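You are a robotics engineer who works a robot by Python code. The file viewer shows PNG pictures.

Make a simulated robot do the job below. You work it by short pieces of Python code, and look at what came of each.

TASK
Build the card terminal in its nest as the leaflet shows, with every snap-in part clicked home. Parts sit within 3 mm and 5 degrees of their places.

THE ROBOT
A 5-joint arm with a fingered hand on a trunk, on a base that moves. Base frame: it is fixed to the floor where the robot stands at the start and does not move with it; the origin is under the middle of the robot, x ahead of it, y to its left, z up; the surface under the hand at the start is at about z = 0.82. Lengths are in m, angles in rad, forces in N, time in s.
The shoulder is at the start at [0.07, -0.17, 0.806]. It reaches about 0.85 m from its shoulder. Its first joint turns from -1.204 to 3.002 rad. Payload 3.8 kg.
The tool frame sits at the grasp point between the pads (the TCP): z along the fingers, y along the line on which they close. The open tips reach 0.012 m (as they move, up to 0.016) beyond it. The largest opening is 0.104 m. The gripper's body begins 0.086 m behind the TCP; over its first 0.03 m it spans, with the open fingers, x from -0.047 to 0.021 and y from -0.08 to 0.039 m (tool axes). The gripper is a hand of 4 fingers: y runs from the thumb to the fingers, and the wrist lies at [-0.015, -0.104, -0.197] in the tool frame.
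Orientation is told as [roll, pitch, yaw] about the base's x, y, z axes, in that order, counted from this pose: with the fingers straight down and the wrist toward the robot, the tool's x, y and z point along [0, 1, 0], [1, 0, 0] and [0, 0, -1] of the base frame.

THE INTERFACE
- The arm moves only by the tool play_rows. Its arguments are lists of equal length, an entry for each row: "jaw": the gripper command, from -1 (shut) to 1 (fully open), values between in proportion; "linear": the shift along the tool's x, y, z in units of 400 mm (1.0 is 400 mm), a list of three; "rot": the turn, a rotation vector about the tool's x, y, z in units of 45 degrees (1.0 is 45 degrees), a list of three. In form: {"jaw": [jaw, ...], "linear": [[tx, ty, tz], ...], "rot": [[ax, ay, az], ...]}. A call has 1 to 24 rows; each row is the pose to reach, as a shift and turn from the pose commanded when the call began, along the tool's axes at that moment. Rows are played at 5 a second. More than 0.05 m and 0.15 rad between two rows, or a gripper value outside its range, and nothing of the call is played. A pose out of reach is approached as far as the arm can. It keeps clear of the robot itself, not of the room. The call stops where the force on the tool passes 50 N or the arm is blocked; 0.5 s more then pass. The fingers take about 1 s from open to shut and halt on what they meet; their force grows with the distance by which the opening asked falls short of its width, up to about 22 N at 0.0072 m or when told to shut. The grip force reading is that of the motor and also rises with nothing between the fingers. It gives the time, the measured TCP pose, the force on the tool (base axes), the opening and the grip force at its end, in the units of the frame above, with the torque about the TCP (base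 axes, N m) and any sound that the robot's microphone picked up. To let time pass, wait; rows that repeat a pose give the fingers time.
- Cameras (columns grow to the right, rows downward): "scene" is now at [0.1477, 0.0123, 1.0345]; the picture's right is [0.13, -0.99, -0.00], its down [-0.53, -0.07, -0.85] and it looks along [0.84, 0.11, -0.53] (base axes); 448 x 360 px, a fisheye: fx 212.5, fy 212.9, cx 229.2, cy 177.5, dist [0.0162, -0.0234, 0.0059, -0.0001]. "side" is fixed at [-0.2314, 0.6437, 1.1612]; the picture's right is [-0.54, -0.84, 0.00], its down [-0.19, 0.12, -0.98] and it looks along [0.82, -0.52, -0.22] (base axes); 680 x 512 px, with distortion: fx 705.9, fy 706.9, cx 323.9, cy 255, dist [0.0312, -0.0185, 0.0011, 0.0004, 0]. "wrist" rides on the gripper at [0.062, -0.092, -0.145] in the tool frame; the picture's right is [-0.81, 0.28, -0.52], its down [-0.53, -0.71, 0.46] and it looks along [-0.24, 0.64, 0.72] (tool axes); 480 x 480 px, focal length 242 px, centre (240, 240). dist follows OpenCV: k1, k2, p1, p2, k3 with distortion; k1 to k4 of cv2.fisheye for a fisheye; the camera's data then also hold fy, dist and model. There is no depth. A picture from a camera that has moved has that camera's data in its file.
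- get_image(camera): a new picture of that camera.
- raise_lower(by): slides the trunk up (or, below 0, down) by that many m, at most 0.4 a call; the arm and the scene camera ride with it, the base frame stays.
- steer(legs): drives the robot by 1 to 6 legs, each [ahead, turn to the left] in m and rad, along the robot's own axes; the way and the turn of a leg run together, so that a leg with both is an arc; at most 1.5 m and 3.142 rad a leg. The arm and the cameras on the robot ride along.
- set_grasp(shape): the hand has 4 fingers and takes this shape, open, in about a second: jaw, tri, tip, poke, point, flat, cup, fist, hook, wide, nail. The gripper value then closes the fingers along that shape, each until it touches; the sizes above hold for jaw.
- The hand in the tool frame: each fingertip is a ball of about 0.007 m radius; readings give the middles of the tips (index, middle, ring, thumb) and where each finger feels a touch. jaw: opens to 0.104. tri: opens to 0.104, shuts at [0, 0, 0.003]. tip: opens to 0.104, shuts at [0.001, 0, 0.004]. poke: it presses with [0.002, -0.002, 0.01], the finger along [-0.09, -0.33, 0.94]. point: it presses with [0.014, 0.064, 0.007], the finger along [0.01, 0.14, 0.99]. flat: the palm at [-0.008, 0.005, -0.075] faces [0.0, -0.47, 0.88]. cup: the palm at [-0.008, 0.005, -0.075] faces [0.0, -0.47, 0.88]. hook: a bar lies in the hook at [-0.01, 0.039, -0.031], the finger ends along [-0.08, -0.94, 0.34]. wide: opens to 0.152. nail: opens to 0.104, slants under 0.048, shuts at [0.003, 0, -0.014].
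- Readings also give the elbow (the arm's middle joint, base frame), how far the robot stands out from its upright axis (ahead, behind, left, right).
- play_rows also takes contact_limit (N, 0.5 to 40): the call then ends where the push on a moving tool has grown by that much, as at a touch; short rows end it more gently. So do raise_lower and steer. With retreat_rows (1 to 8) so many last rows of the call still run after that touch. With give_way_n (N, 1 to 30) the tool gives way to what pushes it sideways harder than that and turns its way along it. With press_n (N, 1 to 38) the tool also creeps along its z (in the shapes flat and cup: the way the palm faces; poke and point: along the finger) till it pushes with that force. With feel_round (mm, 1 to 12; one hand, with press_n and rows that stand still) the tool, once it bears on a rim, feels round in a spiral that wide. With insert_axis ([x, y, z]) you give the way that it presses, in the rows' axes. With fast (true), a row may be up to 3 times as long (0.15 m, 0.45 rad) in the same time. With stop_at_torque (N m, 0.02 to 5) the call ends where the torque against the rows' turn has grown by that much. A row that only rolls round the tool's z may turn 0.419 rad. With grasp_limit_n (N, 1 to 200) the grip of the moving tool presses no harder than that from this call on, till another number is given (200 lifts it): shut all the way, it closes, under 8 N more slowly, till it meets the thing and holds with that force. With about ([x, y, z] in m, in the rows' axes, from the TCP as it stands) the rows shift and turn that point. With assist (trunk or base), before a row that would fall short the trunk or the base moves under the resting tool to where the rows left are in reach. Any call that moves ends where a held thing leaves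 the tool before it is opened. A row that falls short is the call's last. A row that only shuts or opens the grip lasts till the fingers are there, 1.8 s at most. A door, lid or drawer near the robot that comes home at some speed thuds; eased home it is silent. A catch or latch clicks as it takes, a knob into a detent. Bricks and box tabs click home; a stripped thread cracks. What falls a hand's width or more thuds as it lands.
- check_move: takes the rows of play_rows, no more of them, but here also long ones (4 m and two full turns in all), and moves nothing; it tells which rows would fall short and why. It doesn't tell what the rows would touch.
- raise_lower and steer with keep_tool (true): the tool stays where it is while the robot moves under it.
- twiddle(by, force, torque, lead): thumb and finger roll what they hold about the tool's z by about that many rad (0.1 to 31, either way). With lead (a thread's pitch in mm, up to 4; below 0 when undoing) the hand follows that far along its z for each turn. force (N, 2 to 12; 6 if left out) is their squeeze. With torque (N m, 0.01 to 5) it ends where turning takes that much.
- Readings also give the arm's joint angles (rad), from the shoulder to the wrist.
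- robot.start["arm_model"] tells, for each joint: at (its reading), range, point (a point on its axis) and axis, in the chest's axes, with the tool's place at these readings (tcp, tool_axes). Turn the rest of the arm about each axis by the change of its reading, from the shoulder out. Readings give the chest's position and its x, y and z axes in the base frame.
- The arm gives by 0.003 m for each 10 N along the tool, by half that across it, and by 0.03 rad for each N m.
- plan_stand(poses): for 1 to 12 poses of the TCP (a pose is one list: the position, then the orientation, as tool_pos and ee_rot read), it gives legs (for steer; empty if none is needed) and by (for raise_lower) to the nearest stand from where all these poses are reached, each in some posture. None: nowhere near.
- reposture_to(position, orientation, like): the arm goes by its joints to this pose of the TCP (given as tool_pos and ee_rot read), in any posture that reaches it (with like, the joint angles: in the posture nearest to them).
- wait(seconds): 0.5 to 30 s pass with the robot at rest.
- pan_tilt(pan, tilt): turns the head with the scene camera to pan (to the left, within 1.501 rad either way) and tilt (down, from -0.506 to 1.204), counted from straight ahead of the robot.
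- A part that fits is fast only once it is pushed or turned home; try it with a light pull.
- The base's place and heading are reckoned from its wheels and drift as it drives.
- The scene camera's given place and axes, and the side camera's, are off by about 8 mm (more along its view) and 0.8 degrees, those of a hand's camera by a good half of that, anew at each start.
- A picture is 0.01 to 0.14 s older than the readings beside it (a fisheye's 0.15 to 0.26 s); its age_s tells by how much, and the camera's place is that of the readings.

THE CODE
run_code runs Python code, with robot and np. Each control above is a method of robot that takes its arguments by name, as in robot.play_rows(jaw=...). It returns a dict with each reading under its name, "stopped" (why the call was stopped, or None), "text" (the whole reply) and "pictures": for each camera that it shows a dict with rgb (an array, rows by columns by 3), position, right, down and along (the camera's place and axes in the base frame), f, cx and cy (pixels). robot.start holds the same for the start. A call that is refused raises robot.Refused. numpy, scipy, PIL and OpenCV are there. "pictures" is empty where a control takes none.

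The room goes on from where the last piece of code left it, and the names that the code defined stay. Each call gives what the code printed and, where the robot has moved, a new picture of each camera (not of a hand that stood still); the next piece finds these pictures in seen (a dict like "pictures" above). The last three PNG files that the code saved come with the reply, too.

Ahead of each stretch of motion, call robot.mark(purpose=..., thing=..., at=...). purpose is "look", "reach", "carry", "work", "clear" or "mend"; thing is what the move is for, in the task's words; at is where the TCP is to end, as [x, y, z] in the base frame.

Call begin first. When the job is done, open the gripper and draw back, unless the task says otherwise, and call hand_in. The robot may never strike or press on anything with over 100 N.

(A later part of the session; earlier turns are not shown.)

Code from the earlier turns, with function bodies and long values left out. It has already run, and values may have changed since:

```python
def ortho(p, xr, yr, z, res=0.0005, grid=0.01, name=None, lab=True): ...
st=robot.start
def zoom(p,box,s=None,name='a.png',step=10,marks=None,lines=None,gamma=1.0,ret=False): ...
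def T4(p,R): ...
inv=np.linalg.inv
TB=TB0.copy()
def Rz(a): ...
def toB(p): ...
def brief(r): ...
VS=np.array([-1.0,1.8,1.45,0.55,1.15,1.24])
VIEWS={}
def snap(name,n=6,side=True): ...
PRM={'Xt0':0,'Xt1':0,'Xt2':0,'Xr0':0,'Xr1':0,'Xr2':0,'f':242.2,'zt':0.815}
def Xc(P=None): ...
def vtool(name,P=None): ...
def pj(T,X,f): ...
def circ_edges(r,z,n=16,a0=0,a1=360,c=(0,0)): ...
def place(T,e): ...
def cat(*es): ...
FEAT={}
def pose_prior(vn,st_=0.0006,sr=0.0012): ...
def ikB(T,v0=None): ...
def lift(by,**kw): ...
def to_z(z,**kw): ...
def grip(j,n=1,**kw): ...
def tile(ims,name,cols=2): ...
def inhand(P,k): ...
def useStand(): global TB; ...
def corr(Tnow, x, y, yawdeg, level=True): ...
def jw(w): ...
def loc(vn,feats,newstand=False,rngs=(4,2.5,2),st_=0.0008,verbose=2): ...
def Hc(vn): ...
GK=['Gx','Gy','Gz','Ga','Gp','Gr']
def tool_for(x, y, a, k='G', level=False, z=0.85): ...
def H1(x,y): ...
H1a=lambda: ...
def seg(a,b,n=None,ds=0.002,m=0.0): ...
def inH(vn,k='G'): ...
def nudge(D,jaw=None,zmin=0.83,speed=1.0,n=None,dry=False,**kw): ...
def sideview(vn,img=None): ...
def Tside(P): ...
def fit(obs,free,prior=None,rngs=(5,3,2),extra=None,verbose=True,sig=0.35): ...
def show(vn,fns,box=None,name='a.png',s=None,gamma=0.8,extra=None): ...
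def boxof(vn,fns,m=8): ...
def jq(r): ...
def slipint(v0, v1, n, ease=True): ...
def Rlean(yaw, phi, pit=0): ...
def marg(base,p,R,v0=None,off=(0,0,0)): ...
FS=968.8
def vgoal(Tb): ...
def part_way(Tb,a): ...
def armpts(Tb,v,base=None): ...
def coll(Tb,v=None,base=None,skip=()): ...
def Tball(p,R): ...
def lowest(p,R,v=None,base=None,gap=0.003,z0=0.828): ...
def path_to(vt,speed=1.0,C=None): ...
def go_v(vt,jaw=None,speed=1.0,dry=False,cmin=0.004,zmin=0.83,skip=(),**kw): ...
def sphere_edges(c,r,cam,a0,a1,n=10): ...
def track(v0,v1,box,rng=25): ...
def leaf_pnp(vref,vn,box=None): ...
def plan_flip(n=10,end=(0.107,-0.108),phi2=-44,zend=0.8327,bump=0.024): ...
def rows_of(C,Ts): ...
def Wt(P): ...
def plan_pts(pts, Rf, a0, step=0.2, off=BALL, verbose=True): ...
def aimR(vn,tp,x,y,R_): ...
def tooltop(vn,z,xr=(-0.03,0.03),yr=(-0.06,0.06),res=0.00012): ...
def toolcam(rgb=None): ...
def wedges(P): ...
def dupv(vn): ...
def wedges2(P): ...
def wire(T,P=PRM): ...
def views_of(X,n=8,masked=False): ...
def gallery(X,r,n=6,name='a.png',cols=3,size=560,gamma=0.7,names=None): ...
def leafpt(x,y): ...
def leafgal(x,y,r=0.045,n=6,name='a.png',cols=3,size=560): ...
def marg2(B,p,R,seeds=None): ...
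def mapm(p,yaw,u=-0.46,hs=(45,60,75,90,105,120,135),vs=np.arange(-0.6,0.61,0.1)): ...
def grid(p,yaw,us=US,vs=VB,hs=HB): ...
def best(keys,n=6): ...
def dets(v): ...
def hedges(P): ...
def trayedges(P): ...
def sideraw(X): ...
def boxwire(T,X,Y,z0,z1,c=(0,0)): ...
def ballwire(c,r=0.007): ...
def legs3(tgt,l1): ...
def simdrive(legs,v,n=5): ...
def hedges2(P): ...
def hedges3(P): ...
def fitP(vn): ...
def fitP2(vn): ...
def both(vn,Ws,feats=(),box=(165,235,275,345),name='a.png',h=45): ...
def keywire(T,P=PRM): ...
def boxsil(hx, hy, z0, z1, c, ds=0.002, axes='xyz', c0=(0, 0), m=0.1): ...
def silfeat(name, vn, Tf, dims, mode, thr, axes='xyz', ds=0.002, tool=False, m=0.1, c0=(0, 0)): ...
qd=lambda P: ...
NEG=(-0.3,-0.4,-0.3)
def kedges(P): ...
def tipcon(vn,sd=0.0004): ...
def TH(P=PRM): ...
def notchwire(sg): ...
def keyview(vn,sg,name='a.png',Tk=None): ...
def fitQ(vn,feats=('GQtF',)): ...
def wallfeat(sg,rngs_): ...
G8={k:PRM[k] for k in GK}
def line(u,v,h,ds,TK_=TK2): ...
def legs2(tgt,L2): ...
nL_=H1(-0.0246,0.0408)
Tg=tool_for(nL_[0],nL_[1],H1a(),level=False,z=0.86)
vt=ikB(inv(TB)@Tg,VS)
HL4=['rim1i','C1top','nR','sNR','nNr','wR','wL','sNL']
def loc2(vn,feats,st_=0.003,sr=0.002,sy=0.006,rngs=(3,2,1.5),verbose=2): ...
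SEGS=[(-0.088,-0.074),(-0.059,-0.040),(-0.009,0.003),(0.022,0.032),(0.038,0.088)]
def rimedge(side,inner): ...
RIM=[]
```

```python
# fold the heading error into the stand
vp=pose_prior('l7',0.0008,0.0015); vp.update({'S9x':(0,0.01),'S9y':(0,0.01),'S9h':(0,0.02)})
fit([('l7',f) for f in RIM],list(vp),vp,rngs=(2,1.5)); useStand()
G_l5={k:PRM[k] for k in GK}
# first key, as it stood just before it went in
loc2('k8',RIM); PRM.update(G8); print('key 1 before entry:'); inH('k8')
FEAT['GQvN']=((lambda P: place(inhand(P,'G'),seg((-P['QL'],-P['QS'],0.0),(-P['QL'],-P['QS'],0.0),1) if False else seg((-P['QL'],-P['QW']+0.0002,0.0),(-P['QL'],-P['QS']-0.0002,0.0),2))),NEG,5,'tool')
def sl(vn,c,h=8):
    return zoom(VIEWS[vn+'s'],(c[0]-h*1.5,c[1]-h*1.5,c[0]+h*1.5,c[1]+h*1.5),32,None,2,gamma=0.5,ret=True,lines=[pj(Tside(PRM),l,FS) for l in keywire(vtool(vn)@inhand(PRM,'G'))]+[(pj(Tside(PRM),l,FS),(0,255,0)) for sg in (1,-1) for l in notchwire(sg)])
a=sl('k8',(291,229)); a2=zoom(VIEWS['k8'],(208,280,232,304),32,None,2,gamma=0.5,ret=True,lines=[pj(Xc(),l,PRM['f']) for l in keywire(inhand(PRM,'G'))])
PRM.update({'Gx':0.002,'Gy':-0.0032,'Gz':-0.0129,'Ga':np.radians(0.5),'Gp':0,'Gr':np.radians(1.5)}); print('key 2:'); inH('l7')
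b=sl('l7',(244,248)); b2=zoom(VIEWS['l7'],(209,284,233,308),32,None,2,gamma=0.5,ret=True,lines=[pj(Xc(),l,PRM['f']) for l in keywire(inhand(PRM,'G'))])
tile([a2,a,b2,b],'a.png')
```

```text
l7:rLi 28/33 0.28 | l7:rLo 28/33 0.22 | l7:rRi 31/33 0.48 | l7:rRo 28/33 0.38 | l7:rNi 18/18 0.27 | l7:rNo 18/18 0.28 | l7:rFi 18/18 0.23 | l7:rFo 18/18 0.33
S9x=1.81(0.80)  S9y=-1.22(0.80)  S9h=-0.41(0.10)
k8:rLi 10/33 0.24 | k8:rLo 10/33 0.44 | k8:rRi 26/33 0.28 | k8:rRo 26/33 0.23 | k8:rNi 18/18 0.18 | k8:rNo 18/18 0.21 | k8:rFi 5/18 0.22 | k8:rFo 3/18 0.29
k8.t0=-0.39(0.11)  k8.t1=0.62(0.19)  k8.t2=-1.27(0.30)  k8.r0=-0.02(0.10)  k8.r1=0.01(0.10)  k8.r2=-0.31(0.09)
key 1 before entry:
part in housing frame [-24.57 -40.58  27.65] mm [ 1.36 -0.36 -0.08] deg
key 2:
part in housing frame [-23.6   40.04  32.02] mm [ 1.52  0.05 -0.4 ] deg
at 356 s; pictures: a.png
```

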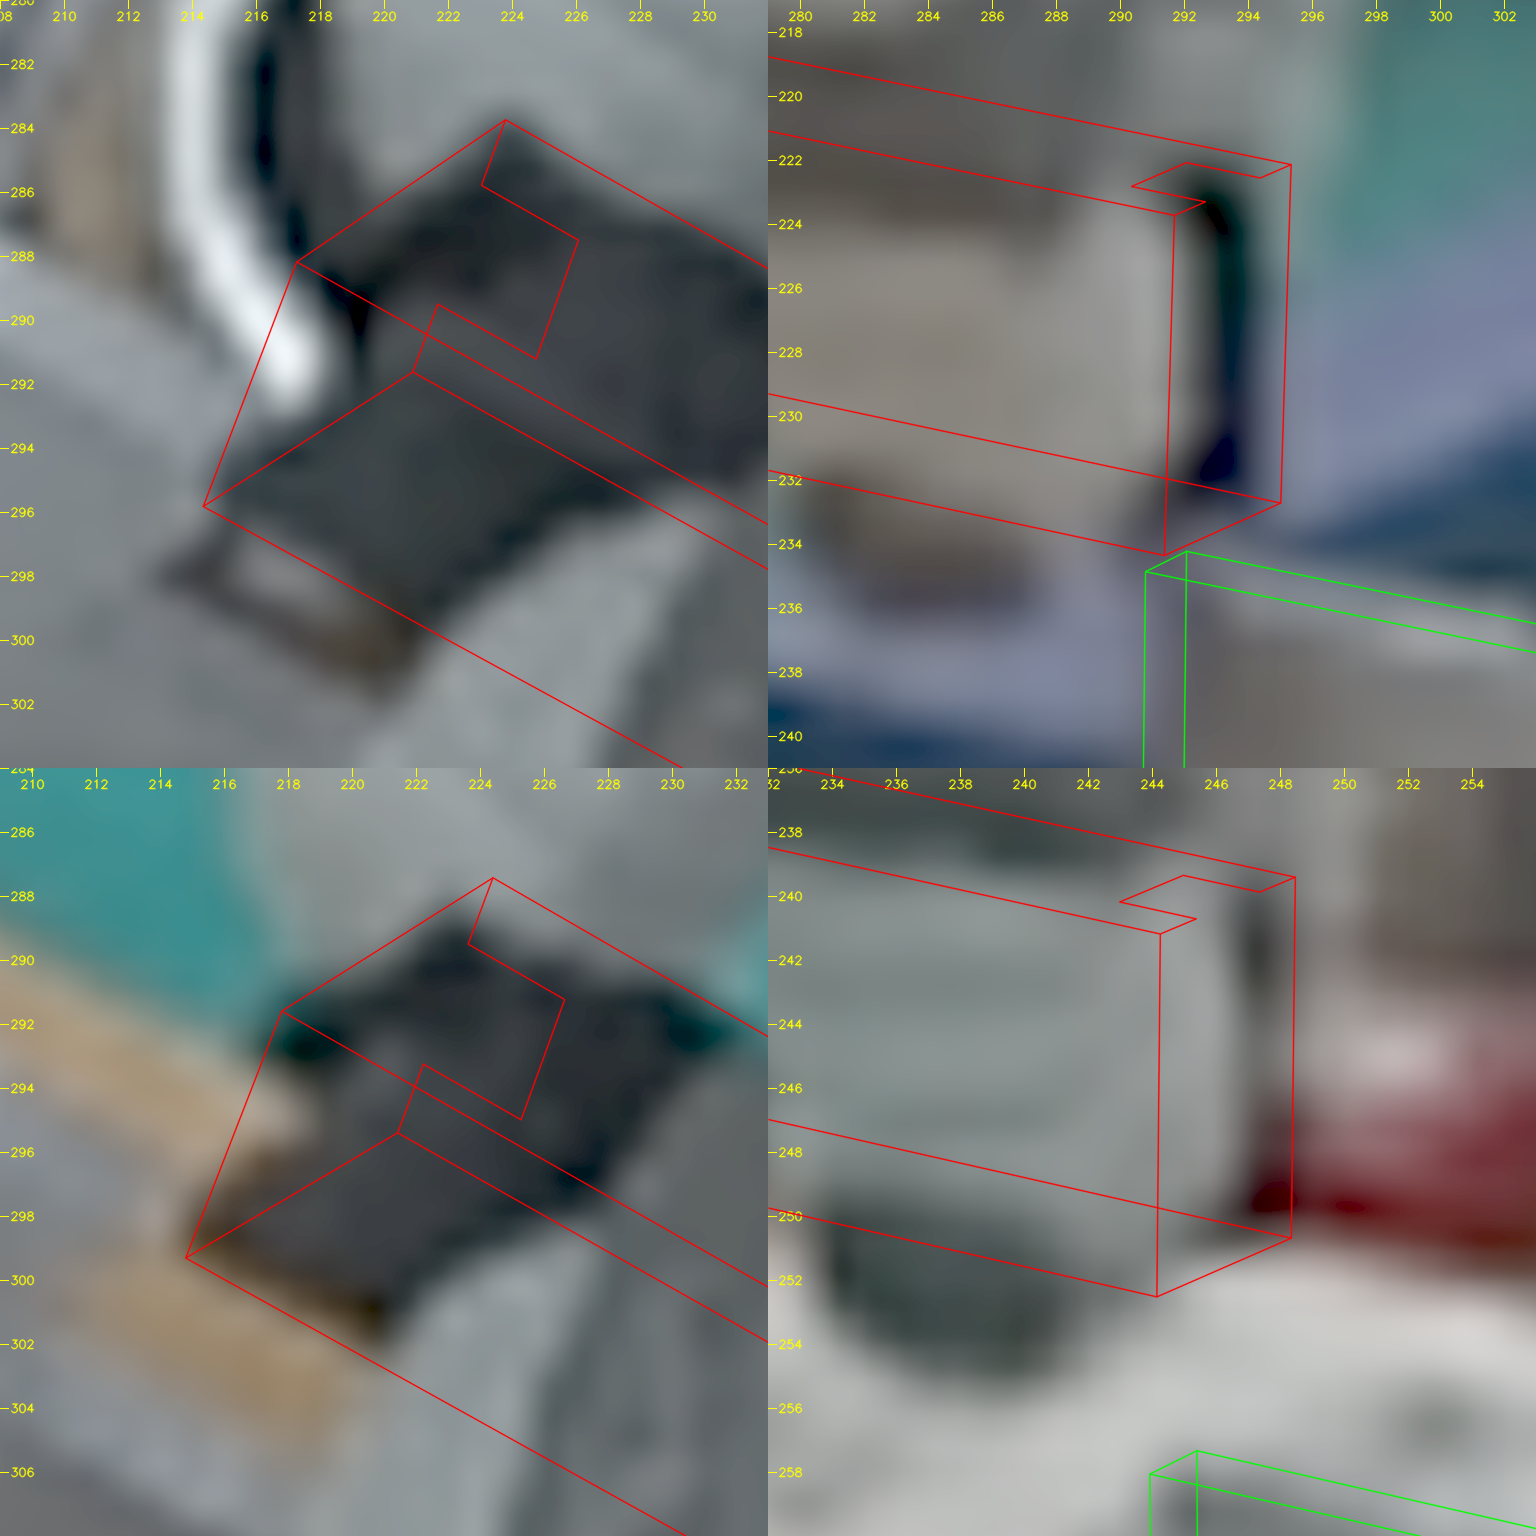

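```python
import inspect
print(brief(st) if callable(brief) else '')
```

```text
t 356.3 stop None | tcp [-25.2  43.5 874.7] rpy [ 0.    0.   88.67] | F [-0.3, -0.8, 0.8] M [0.02, 0.03, -0.01] | w 0.0 gf 3.6 | base [-665.    95.4] 46.29 chest 1.2495
   >> touch: [[0.0084, 0.0014, 0.0049], [-0.0089, 0.0014, 0.0055], -, [0.0001, -0.0054, 0.0044]]
None
at 356 s; pictures: none, as the robot has not moved
```

```python
robot.mark(purpose='carry',thing='side key',at=list(toB([-0.0275,0.0447,0.856])))
D=corr(inH('l7'),*H1(-0.02465,0.0408),H1a(),level=False)
dz=nudge(D,dry=True); print(dz)
nudge(D)
lift(-0.004-dz,contact_limit=3)
snap('l8'); loc2('l8',RIM); inH('l8'); keyview('l8',1)
```

```text
part in housing frame [-23.6   40.04  32.02] mm [ 1.52  0.05 -0.4 ] deg
nudge mm [-1.07  0.75 -0.1 ] chest off 0.3
-0.00010020146094813498
nudge mm [-1.07  0.75 -0.1 ] chest off 0.3
t 356.9 stop None | tcp [-27.3  43.5 872.9] rpy [ 0.11  0.11 88.67] | F [-0.5, 0.6, -1.2] M [-0.01, -0.02, -0.02] | w 0.0 gf 4.1 | base [-665.1   95.4] 46.28 chest 1.2495
   >> touch: [[0.0081, 0.0002, 0.0048], [-0.0078, 0.0019, 0.0048], -, [-0.0005, -0.0054, 0.0055]]
   >> joints allow a turn about the tool's z of: [0.0, 0.0]
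t 357.7 stop None | tcp [-26.4  43.1 869.7] rpy [ 0.    0.11 88.67] | F [-0.4, -0.3, 0.3] M [-0.03, 0.02, -0.01] | w 0.0 gf 3.8 | base [-665.    95.4] 46.28 chest 1.2455
   >> touch: [[0.0094, 0.0005, 0.0052], [-0.0085, 0.0014, 0.0049], -, [0.0001, -0.0065, 0.0049]]
l8:rLi 28/33 0.25 | l8:rLo 28/33 0.17 | l8:rRi 29/33 0.48 | l8:rRo 25/33 0.39 | l8:rNi 18/18 0.26 | l8:rNo 18/18 0.29 | l8:rFi 18/18 0.24 | l8:rFo 18/18 0.51
l8.t0=-0.37(0.08)  l8.t1=0.88(0.06)  l8.t2=0.44(0.17)  l8.r0=0.04(0.10)  l8.r1=0.07(0.08)  l8.r2=0.01(0.04)
part in housing frame [-25.17  40.57  27.77] mm [ 1.42  0.08 -0.38] deg
Traceback (most recent call last):
  File "code247", line 6, in <module>
    snap('l8'); loc2('l8',RIM); inH('l8'); keyview('l8',1)
                                           ~~~~~~~^^^^^^^^
  File "code218", line 13, in keyview
    b=zoom(VIEWS[vn+'s'],(c[0]-27,c[1]-20,c[0]+27,c[1]+30),16,None,5,gamma=0.5,ret=True,lines=Ls+[(pj(Tside(PRM),l,FS),(0,255,0)) for l in notchwire(sg)])
           ~~~~~^^^^^^^^
KeyError: 'l8s'
at 358 s; pictures: scene, wrist, side
```

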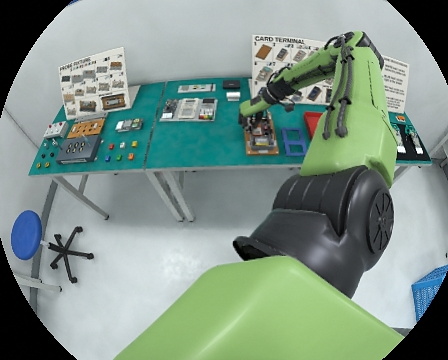

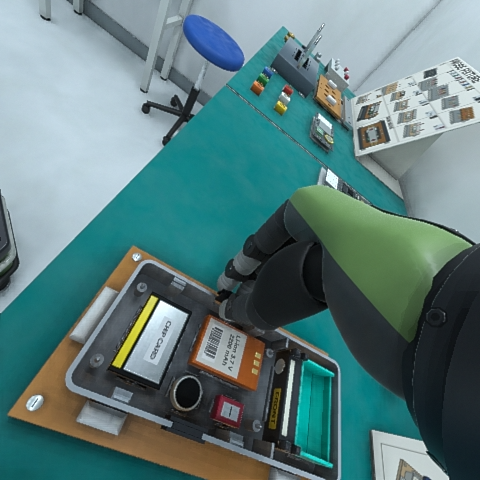

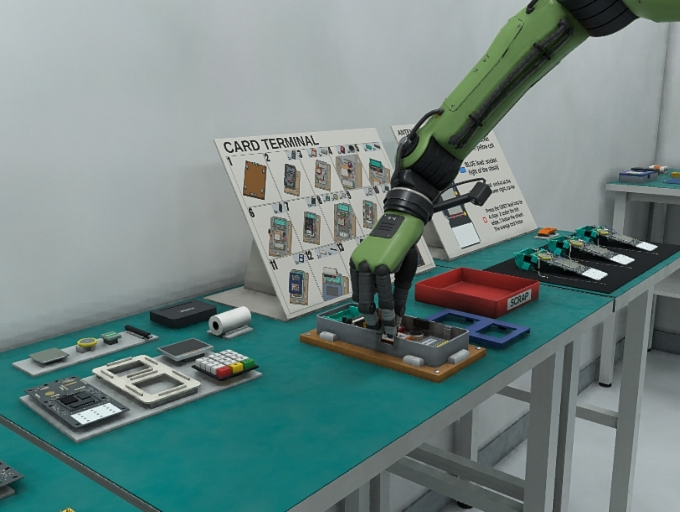

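```python
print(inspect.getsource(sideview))
sideview('l8s'); keyview('l8',1)
```

```text
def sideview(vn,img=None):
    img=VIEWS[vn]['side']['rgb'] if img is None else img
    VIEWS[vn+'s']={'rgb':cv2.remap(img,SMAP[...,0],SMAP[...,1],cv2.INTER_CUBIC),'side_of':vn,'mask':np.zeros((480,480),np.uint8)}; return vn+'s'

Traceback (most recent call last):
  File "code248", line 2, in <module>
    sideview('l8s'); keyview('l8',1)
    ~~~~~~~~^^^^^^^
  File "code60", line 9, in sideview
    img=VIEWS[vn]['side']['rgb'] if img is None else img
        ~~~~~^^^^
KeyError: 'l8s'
at 358 s; pictures: none, as the robot has not moved
```

```python
sideview('l8'); keyview('l8',1)
```

```text
at 358 s; pictures: a.png
```

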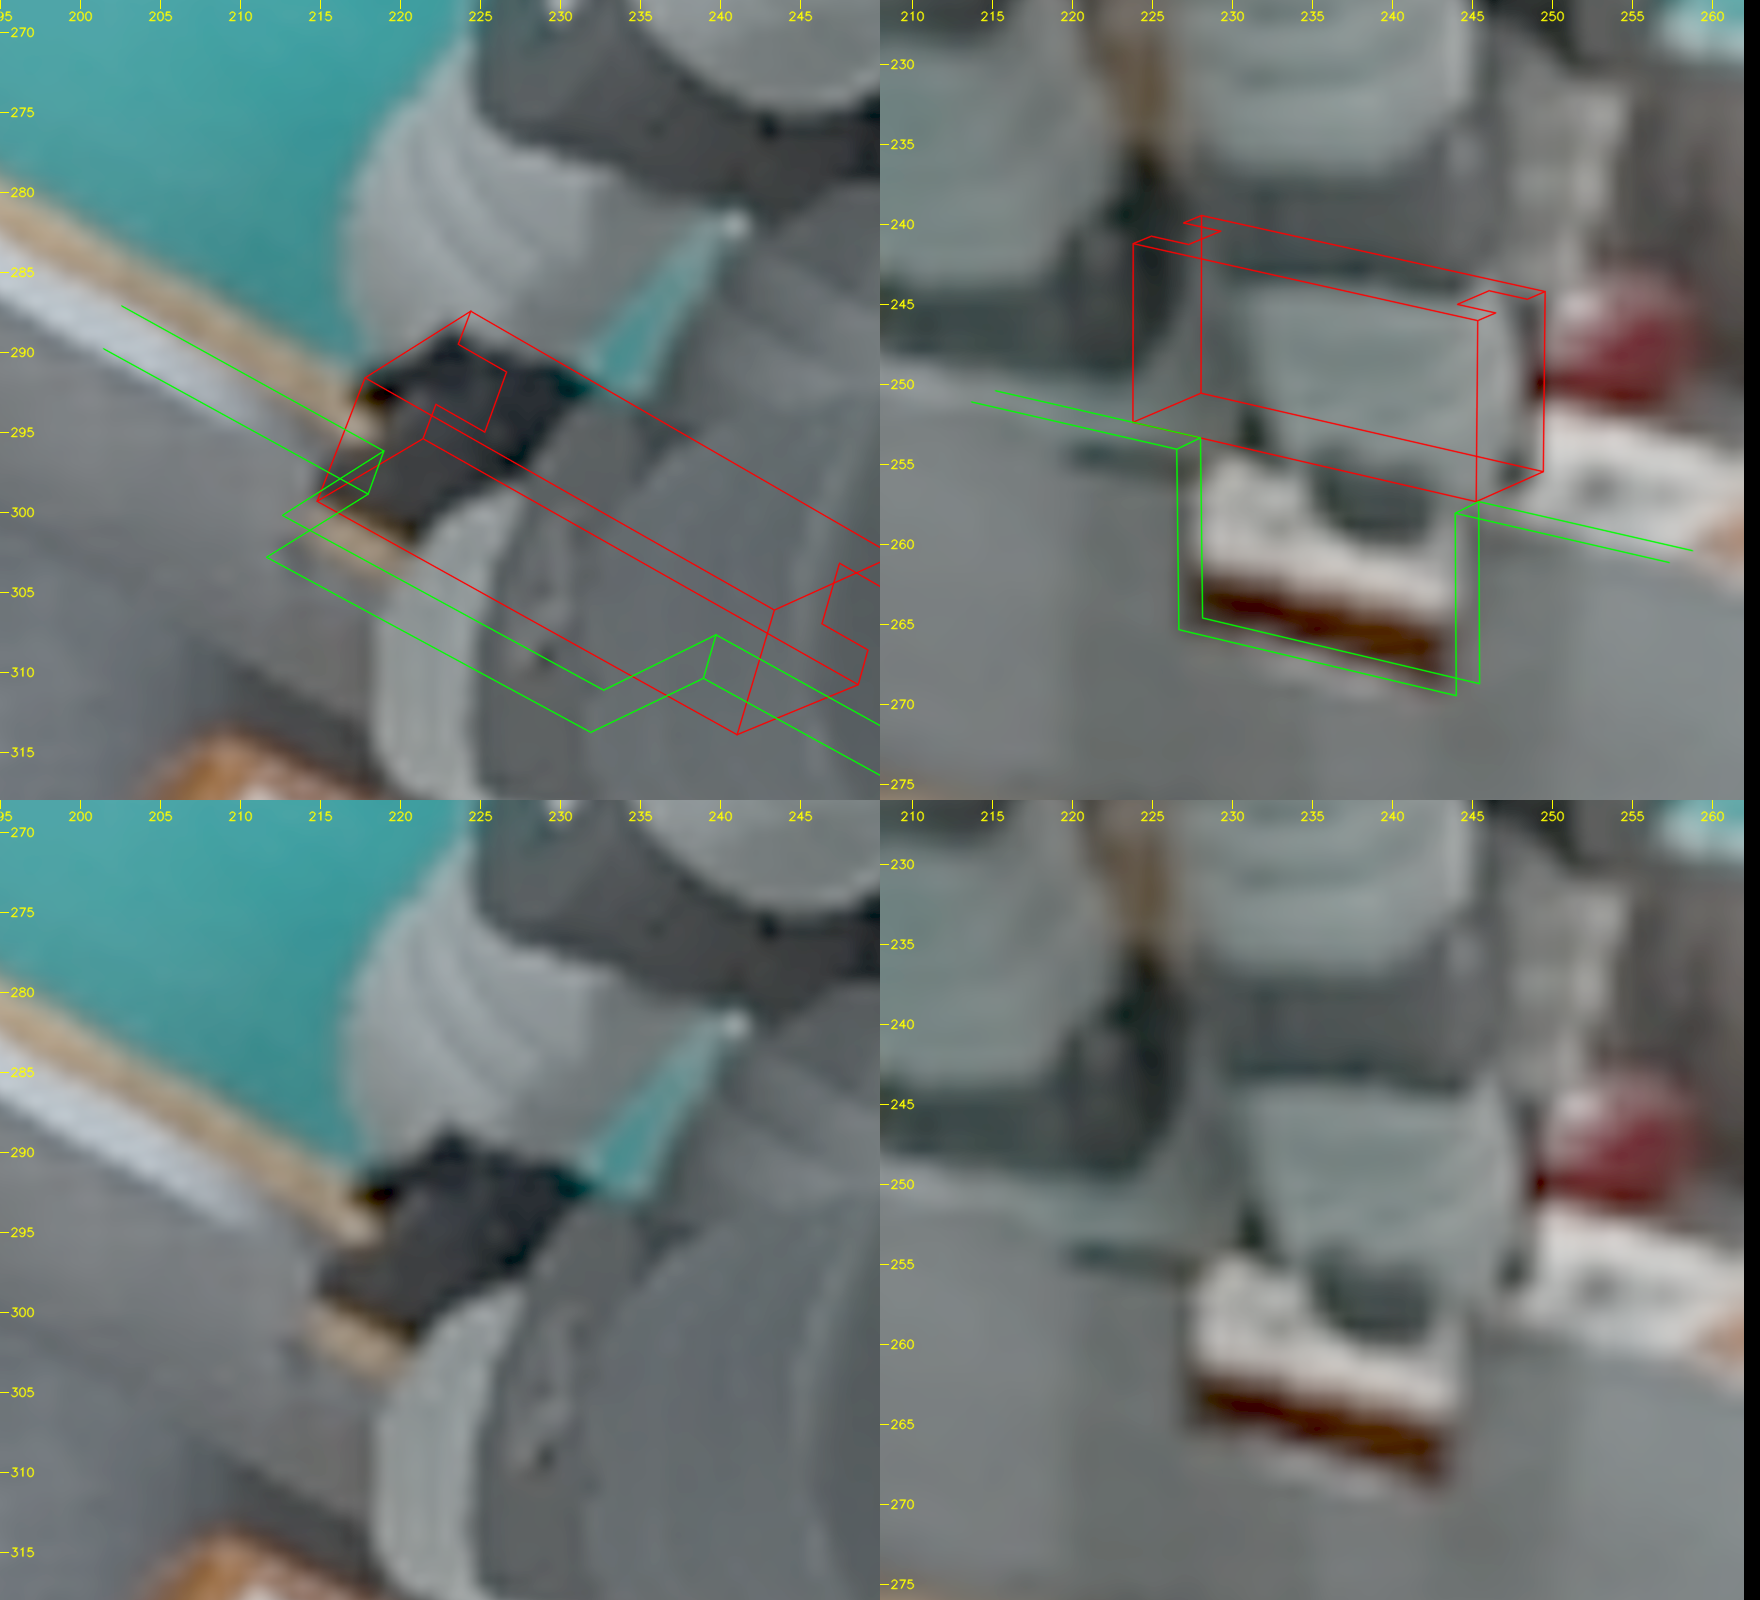

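```python
r=lift(-0.0135,contact_limit=3)
snap('l9'); sideview('l9'); loc2('l9',RIM); inH('l9'); keyview('l9',1)
```

```text
t 359.4 stop the force on the tool changed by as much as was asked; the commanded pose is now the measured one | tcp [-27.2  43.8 857.1] rpy [ 0.11  0.11 88.67] | F [-0.2, -0.1, 1.8] M [-0.02, 0.0, -0.03] | w 0.0 gf 4.2 | base [-665.2   95.4] 46.27 chest 1.2337
   >> touch: [[0.0095, 0.0016, 0.0053], [-0.0084, 0.0012, 0.0053], -, [-0.0001, -0.0079, 0.0057]]
   >> stopped: the force on the tool changed by as much as was asked; the commanded pose is now the measured one
l9:rLi 28/33 0.27 | l9:rLo 25/33 0.23 | l9:rRi 25/33 0.51 | l9:rRo 22/33 0.42 | l9:rNi 18/18 0.24 | l9:rNo 18/18 0.26 | l9:rFi 18/18 0.20 | l9:rFo 18/18 0.30
l9.t0=1.12(0.07)  l9.t1=0.42(0.05)  l9.t2=0.40(0.16)  l9.r0=0.03(0.10)  l9.r1=0.08(0.08)  l9.r2=0.00(0.05)
part in housing frame [-24.54  40.73  15.12] mm [ 1.42  0.19 -0.39] deg
at 359 s; pictures: scene, wrist, side, a.png
```

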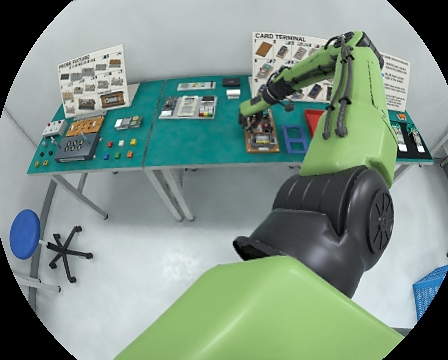

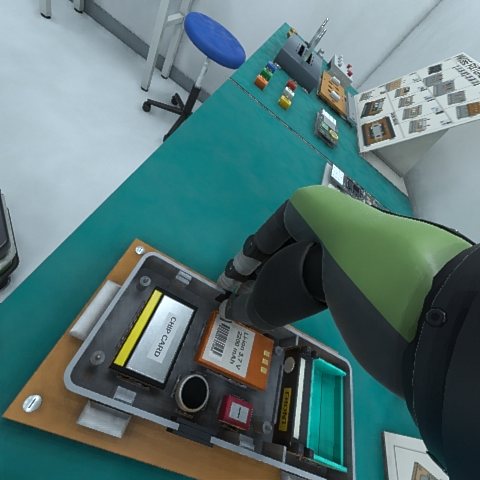

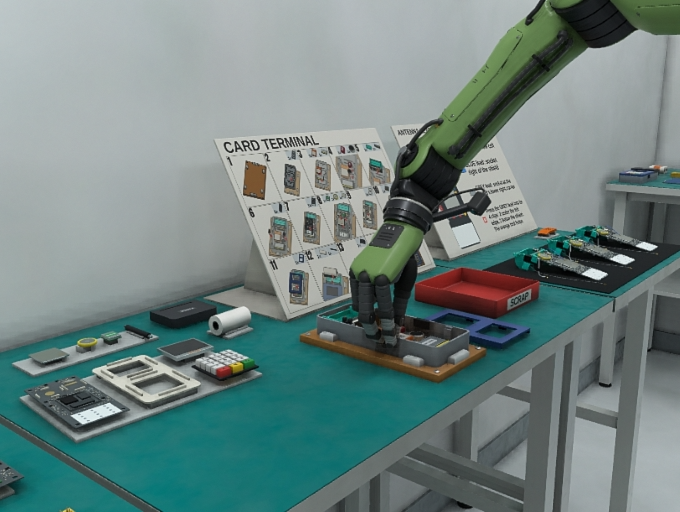

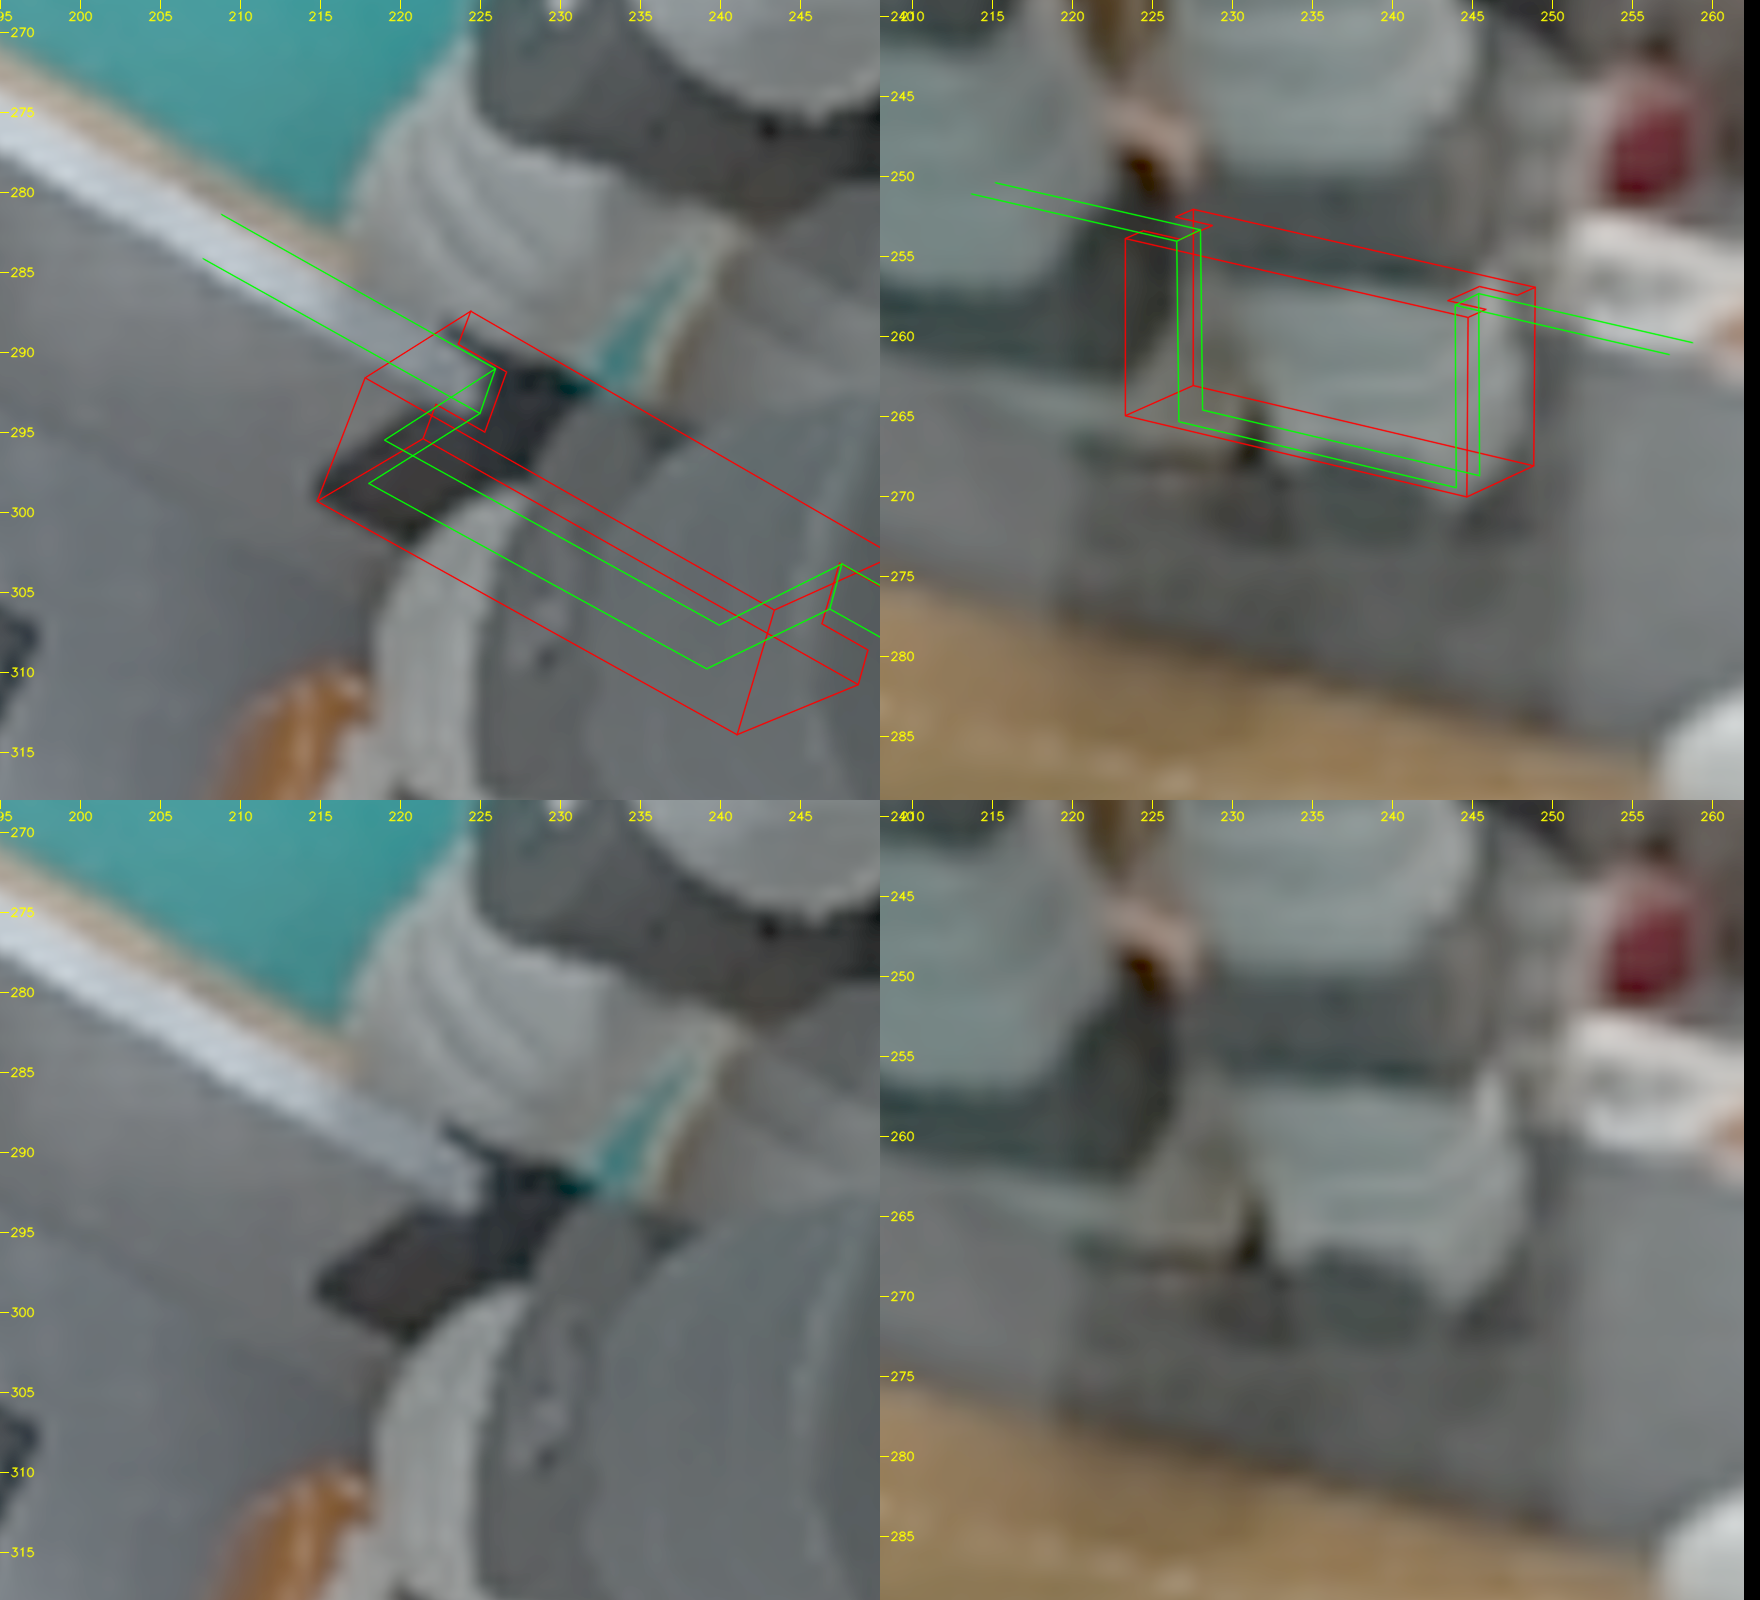

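```python
robot.mark(purpose='clear',thing='side key',at=list(toB([-0.027,0.044,0.917])))
grip(jw(0.013))
lift(0.06)
snap('m0'); sideview('m0'); loc2('m0',RIM)
```

```text
t 360.8 stop None | tcp [-27.3  43.7 856.9] rpy [ 0.11  0.   88.67] | F [0.1, 0.3, -0.4] M [0.03, 0.02, 0.01] | w 0.0136 gf 0.0 | base [-665.4   95.4] 46.27 chest 1.2337
   >> mean force: [-0.06, -0.02, 0.25]
   >> joints allow a turn about the tool's z of: [0.0, 0.0]
   tips [[0.0087, 0.0141, 0.0045], [-0.0079, 0.0139, 0.0037], [-0.0247, -0.0069, -0.0567], [0.0007, -0.0153, 0.0034]]
t 362.1 stop None | tcp [-26.2  42.3 916.5] rpy [ 0.34 -0.11 88.72] | F [-0.6, -0.2, -0.7] M [0.01, 0.0, -0.02] | w 0.0131 gf 0.2 | base [-665.4   95.3] 46.26 chest 1.2935
m0:rLi 33/33 0.23 | m0:rLo 24/33 0.42 | m0:rRi 33/33 0.35 | m0:rRo 33/33 0.30 | m0:rNi 18/18 0.21 | m0:rNo 18/18 0.23 | m0:rFi 18/18 0.24 | m0:rFo 18/18 0.32
m0.t0=-0.63(0.14)  m0.t1=1.90(0.13)  m0.t2=0.82(0.22)  m0.r0=0.01(0.11)  m0.r1=0.01(0.09)  m0.r2=-0.03(0.04)
at 362 s; pictures: scene, wrist, side
```

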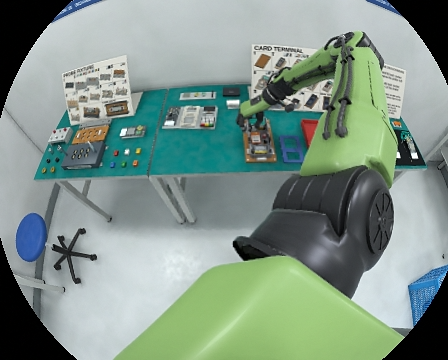

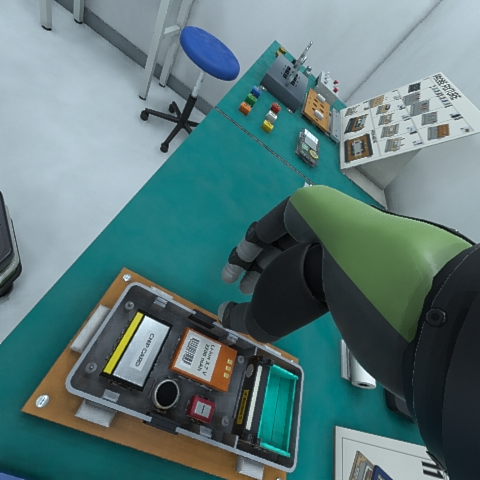

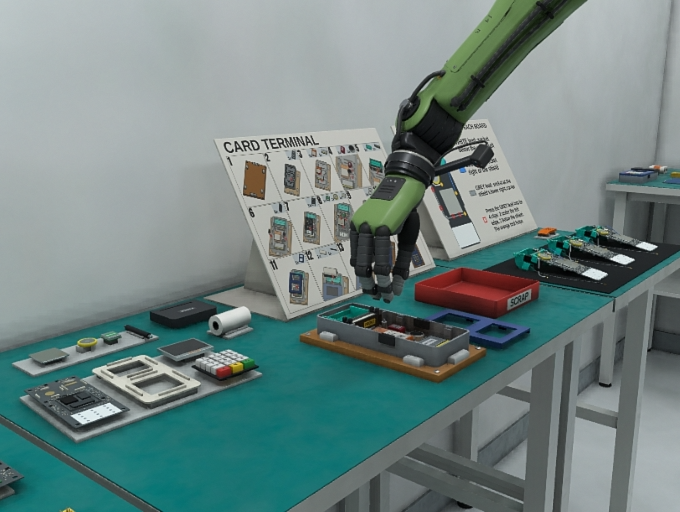

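```python
a=ortho(Hc('m0'),(-0.1,0.1),(-0.046,0.046),0.013,res=0.00014)
b=ortho(Hc('l8'),(-0.1,0.1),(-0.046,0.046),0.013,res=0.00014)
tile([a,b],'a.png',2)
leafgal(0.13,0.135,name='b.png')
```

```text
(0.176, 'c8', array([112.,   9.]), array([204., 132., -93.]))
(0.196, 'f6', array([303.,  86.]), array([227.,  44., -55.]))
(0.2, 'g2', array([349., 106.]), array([234., -64., -39.]))
(0.202, 'f5', array([257.,  85.]), array([228.,  59., -47.]))
(0.205, 'c2', array([93., 83.]), array([ 193.,  121., -152.]))
(0.205, 'f7', array([272.,  90.]), array([229.,  59., -54.]))
at 362 s; pictures: a.png, b.png
```

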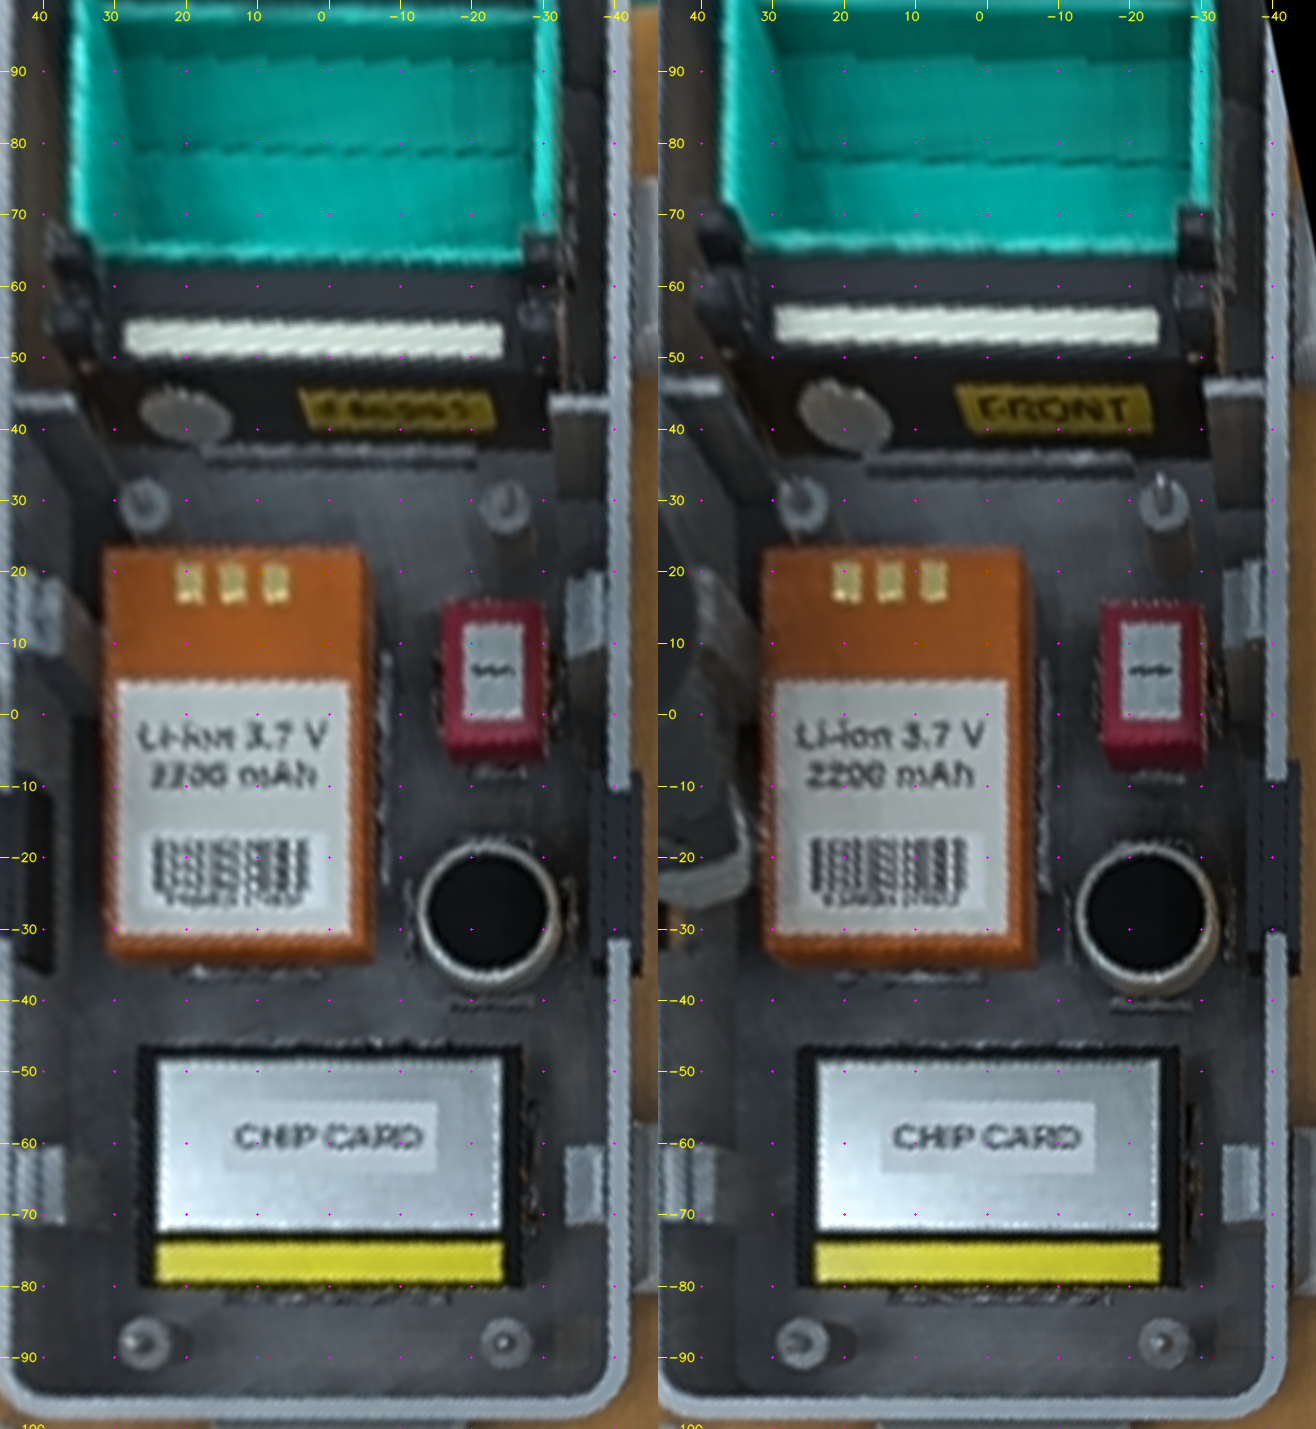

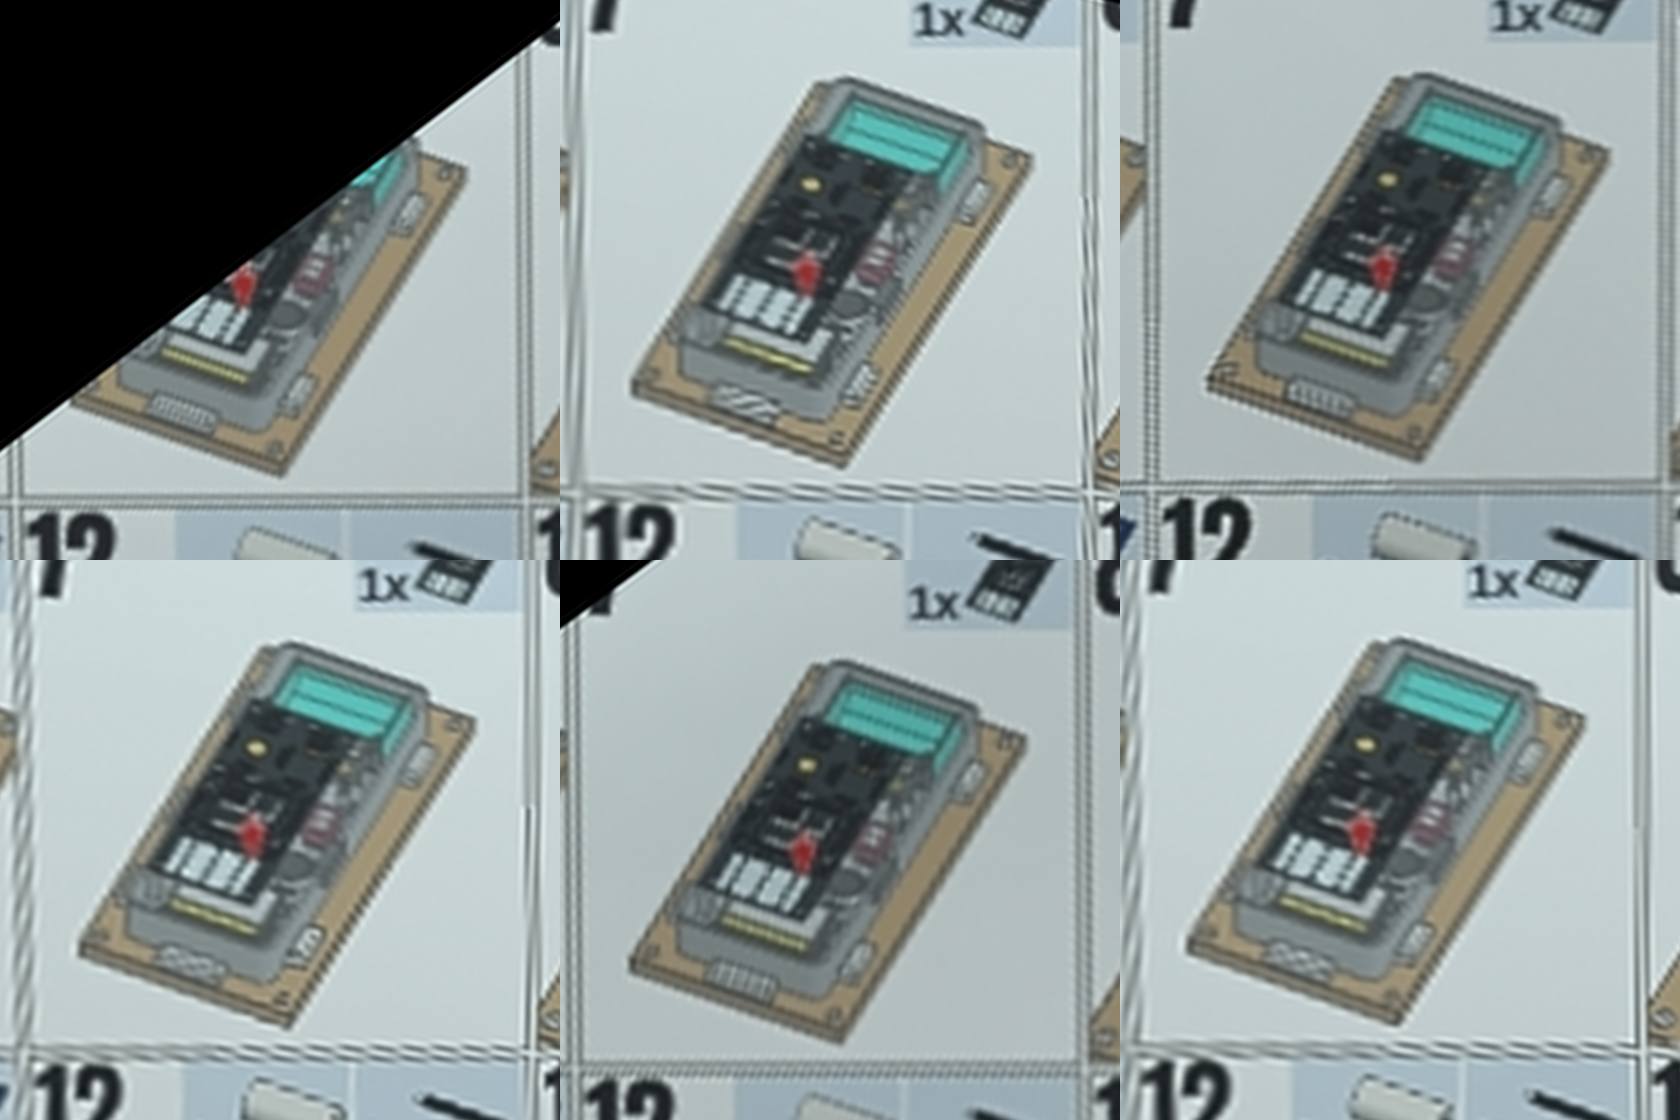

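```python
PRM.update({'PoF':0.028,'PoN':-0.088,'PoW':0.025,'PoC':0.0,'Poz':0.015,'PoR':0.0033})
def Hf(P): return T4([P['H1x'],P['H1y'],P['Nz']],Rz(P['H1a']))
for nm,kx,sy in [('pFL','PoF',1),('pFR','PoF',-1),('pNL','PoN',1),('pNR','PoN',-1)]:
    FEAT[nm]=((lambda P,kx=kx,sy=sy: place(Hf(P),circ_edges(P['PoR'],P['Poz'],14,c=(P[kx],P['PoC']+sy*P['PoW'])))),np.array([.33,.33,.33]),3)
vs=[v for v in ['m0','l8','l9','l7','l6','l5'] if v in VIEWS and v+'.t0' in PRM]; print(vs,[k for k in VIEWS][-40:])
fit([(v,f) for v in ['m0','l8','l9','l7'] for f in ['pFL','pFR','pNL','pNR']],['PoF','PoN','PoW','PoC','Poz','PoR'],rngs=(2,1.5,1.5))
gallery(np.array([0.156,0.375,0.832]),0.08,6,'a.png')
```

```text
['m0', 'l8', 'l9', 'l7'] ['k4s', 'k5', 'k5s', 'k6', 'k6s', 'k7', 'k7s', 'k8', 'k8s', 'k9', 'k9s', 'k10', 'k10s', 'k11', 'k11s', 'k12', 'k12s', 'sideR', 'l0', 'l0s', 'l1', 'l1s', 'l2', 'l2s', 'l3', 'l3s', 'l4', 'l4s', 'l5', 'l5s', 'l6', 'l6s', 'l7', 'l7s', 'l8', 'l8s', 'l9', 'l9s', 'm0', 'm0s']
m0:pFL 14/14 0.16 | m0:pFR 14/14 0.23 | m0:pNL 14/14 0.12 | m0:pNR 14/14 0.08 | l8:pFL 14/14 0.25 | l8:pFR 14/14 0.32 | l8:pNL 14/14 0.10 | l8:pNR 14/14 0.12 | l9:pFL 13/14 0.43 | l9:pFR 13/14 0.30 | l9:pNL 14/14 0.08 | l9:pNR 14/14 0.13 | l7:pFL 14/14 0.23 | l7:pFR 14/14 0.20 | l7:pNL 14/14 0.07 | l7:pNR 14/14 0.16
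PoF=28.15(0.62)  PoN=-88.06(0.05)  PoW=25.06(0.14)  PoC=0.13(0.23)  Poz=14.79(0.94)  PoR=3.46(0.03)
(0.196, 'd5', array([31.,  9.]), array([ 136.,  251., -144.]))
(0.198, 'd3', array([33., 12.]), array([ 136.,  249., -146.]))
(0.269, 'd2', array([ 43., 115.]), array([ 139.,  246., -244.]))
(0.31, 'd7', array([ 15., 130.]), array([ 159.,  285., -304.]))
(0.311, 'd6', array([ 16., 130.]), array([ 159.,  285., -304.]))
(0.333, 'd1', array([134., 113.]), array([ 269.,  191., -229.]))
at 362 s; pictures: a.png
```

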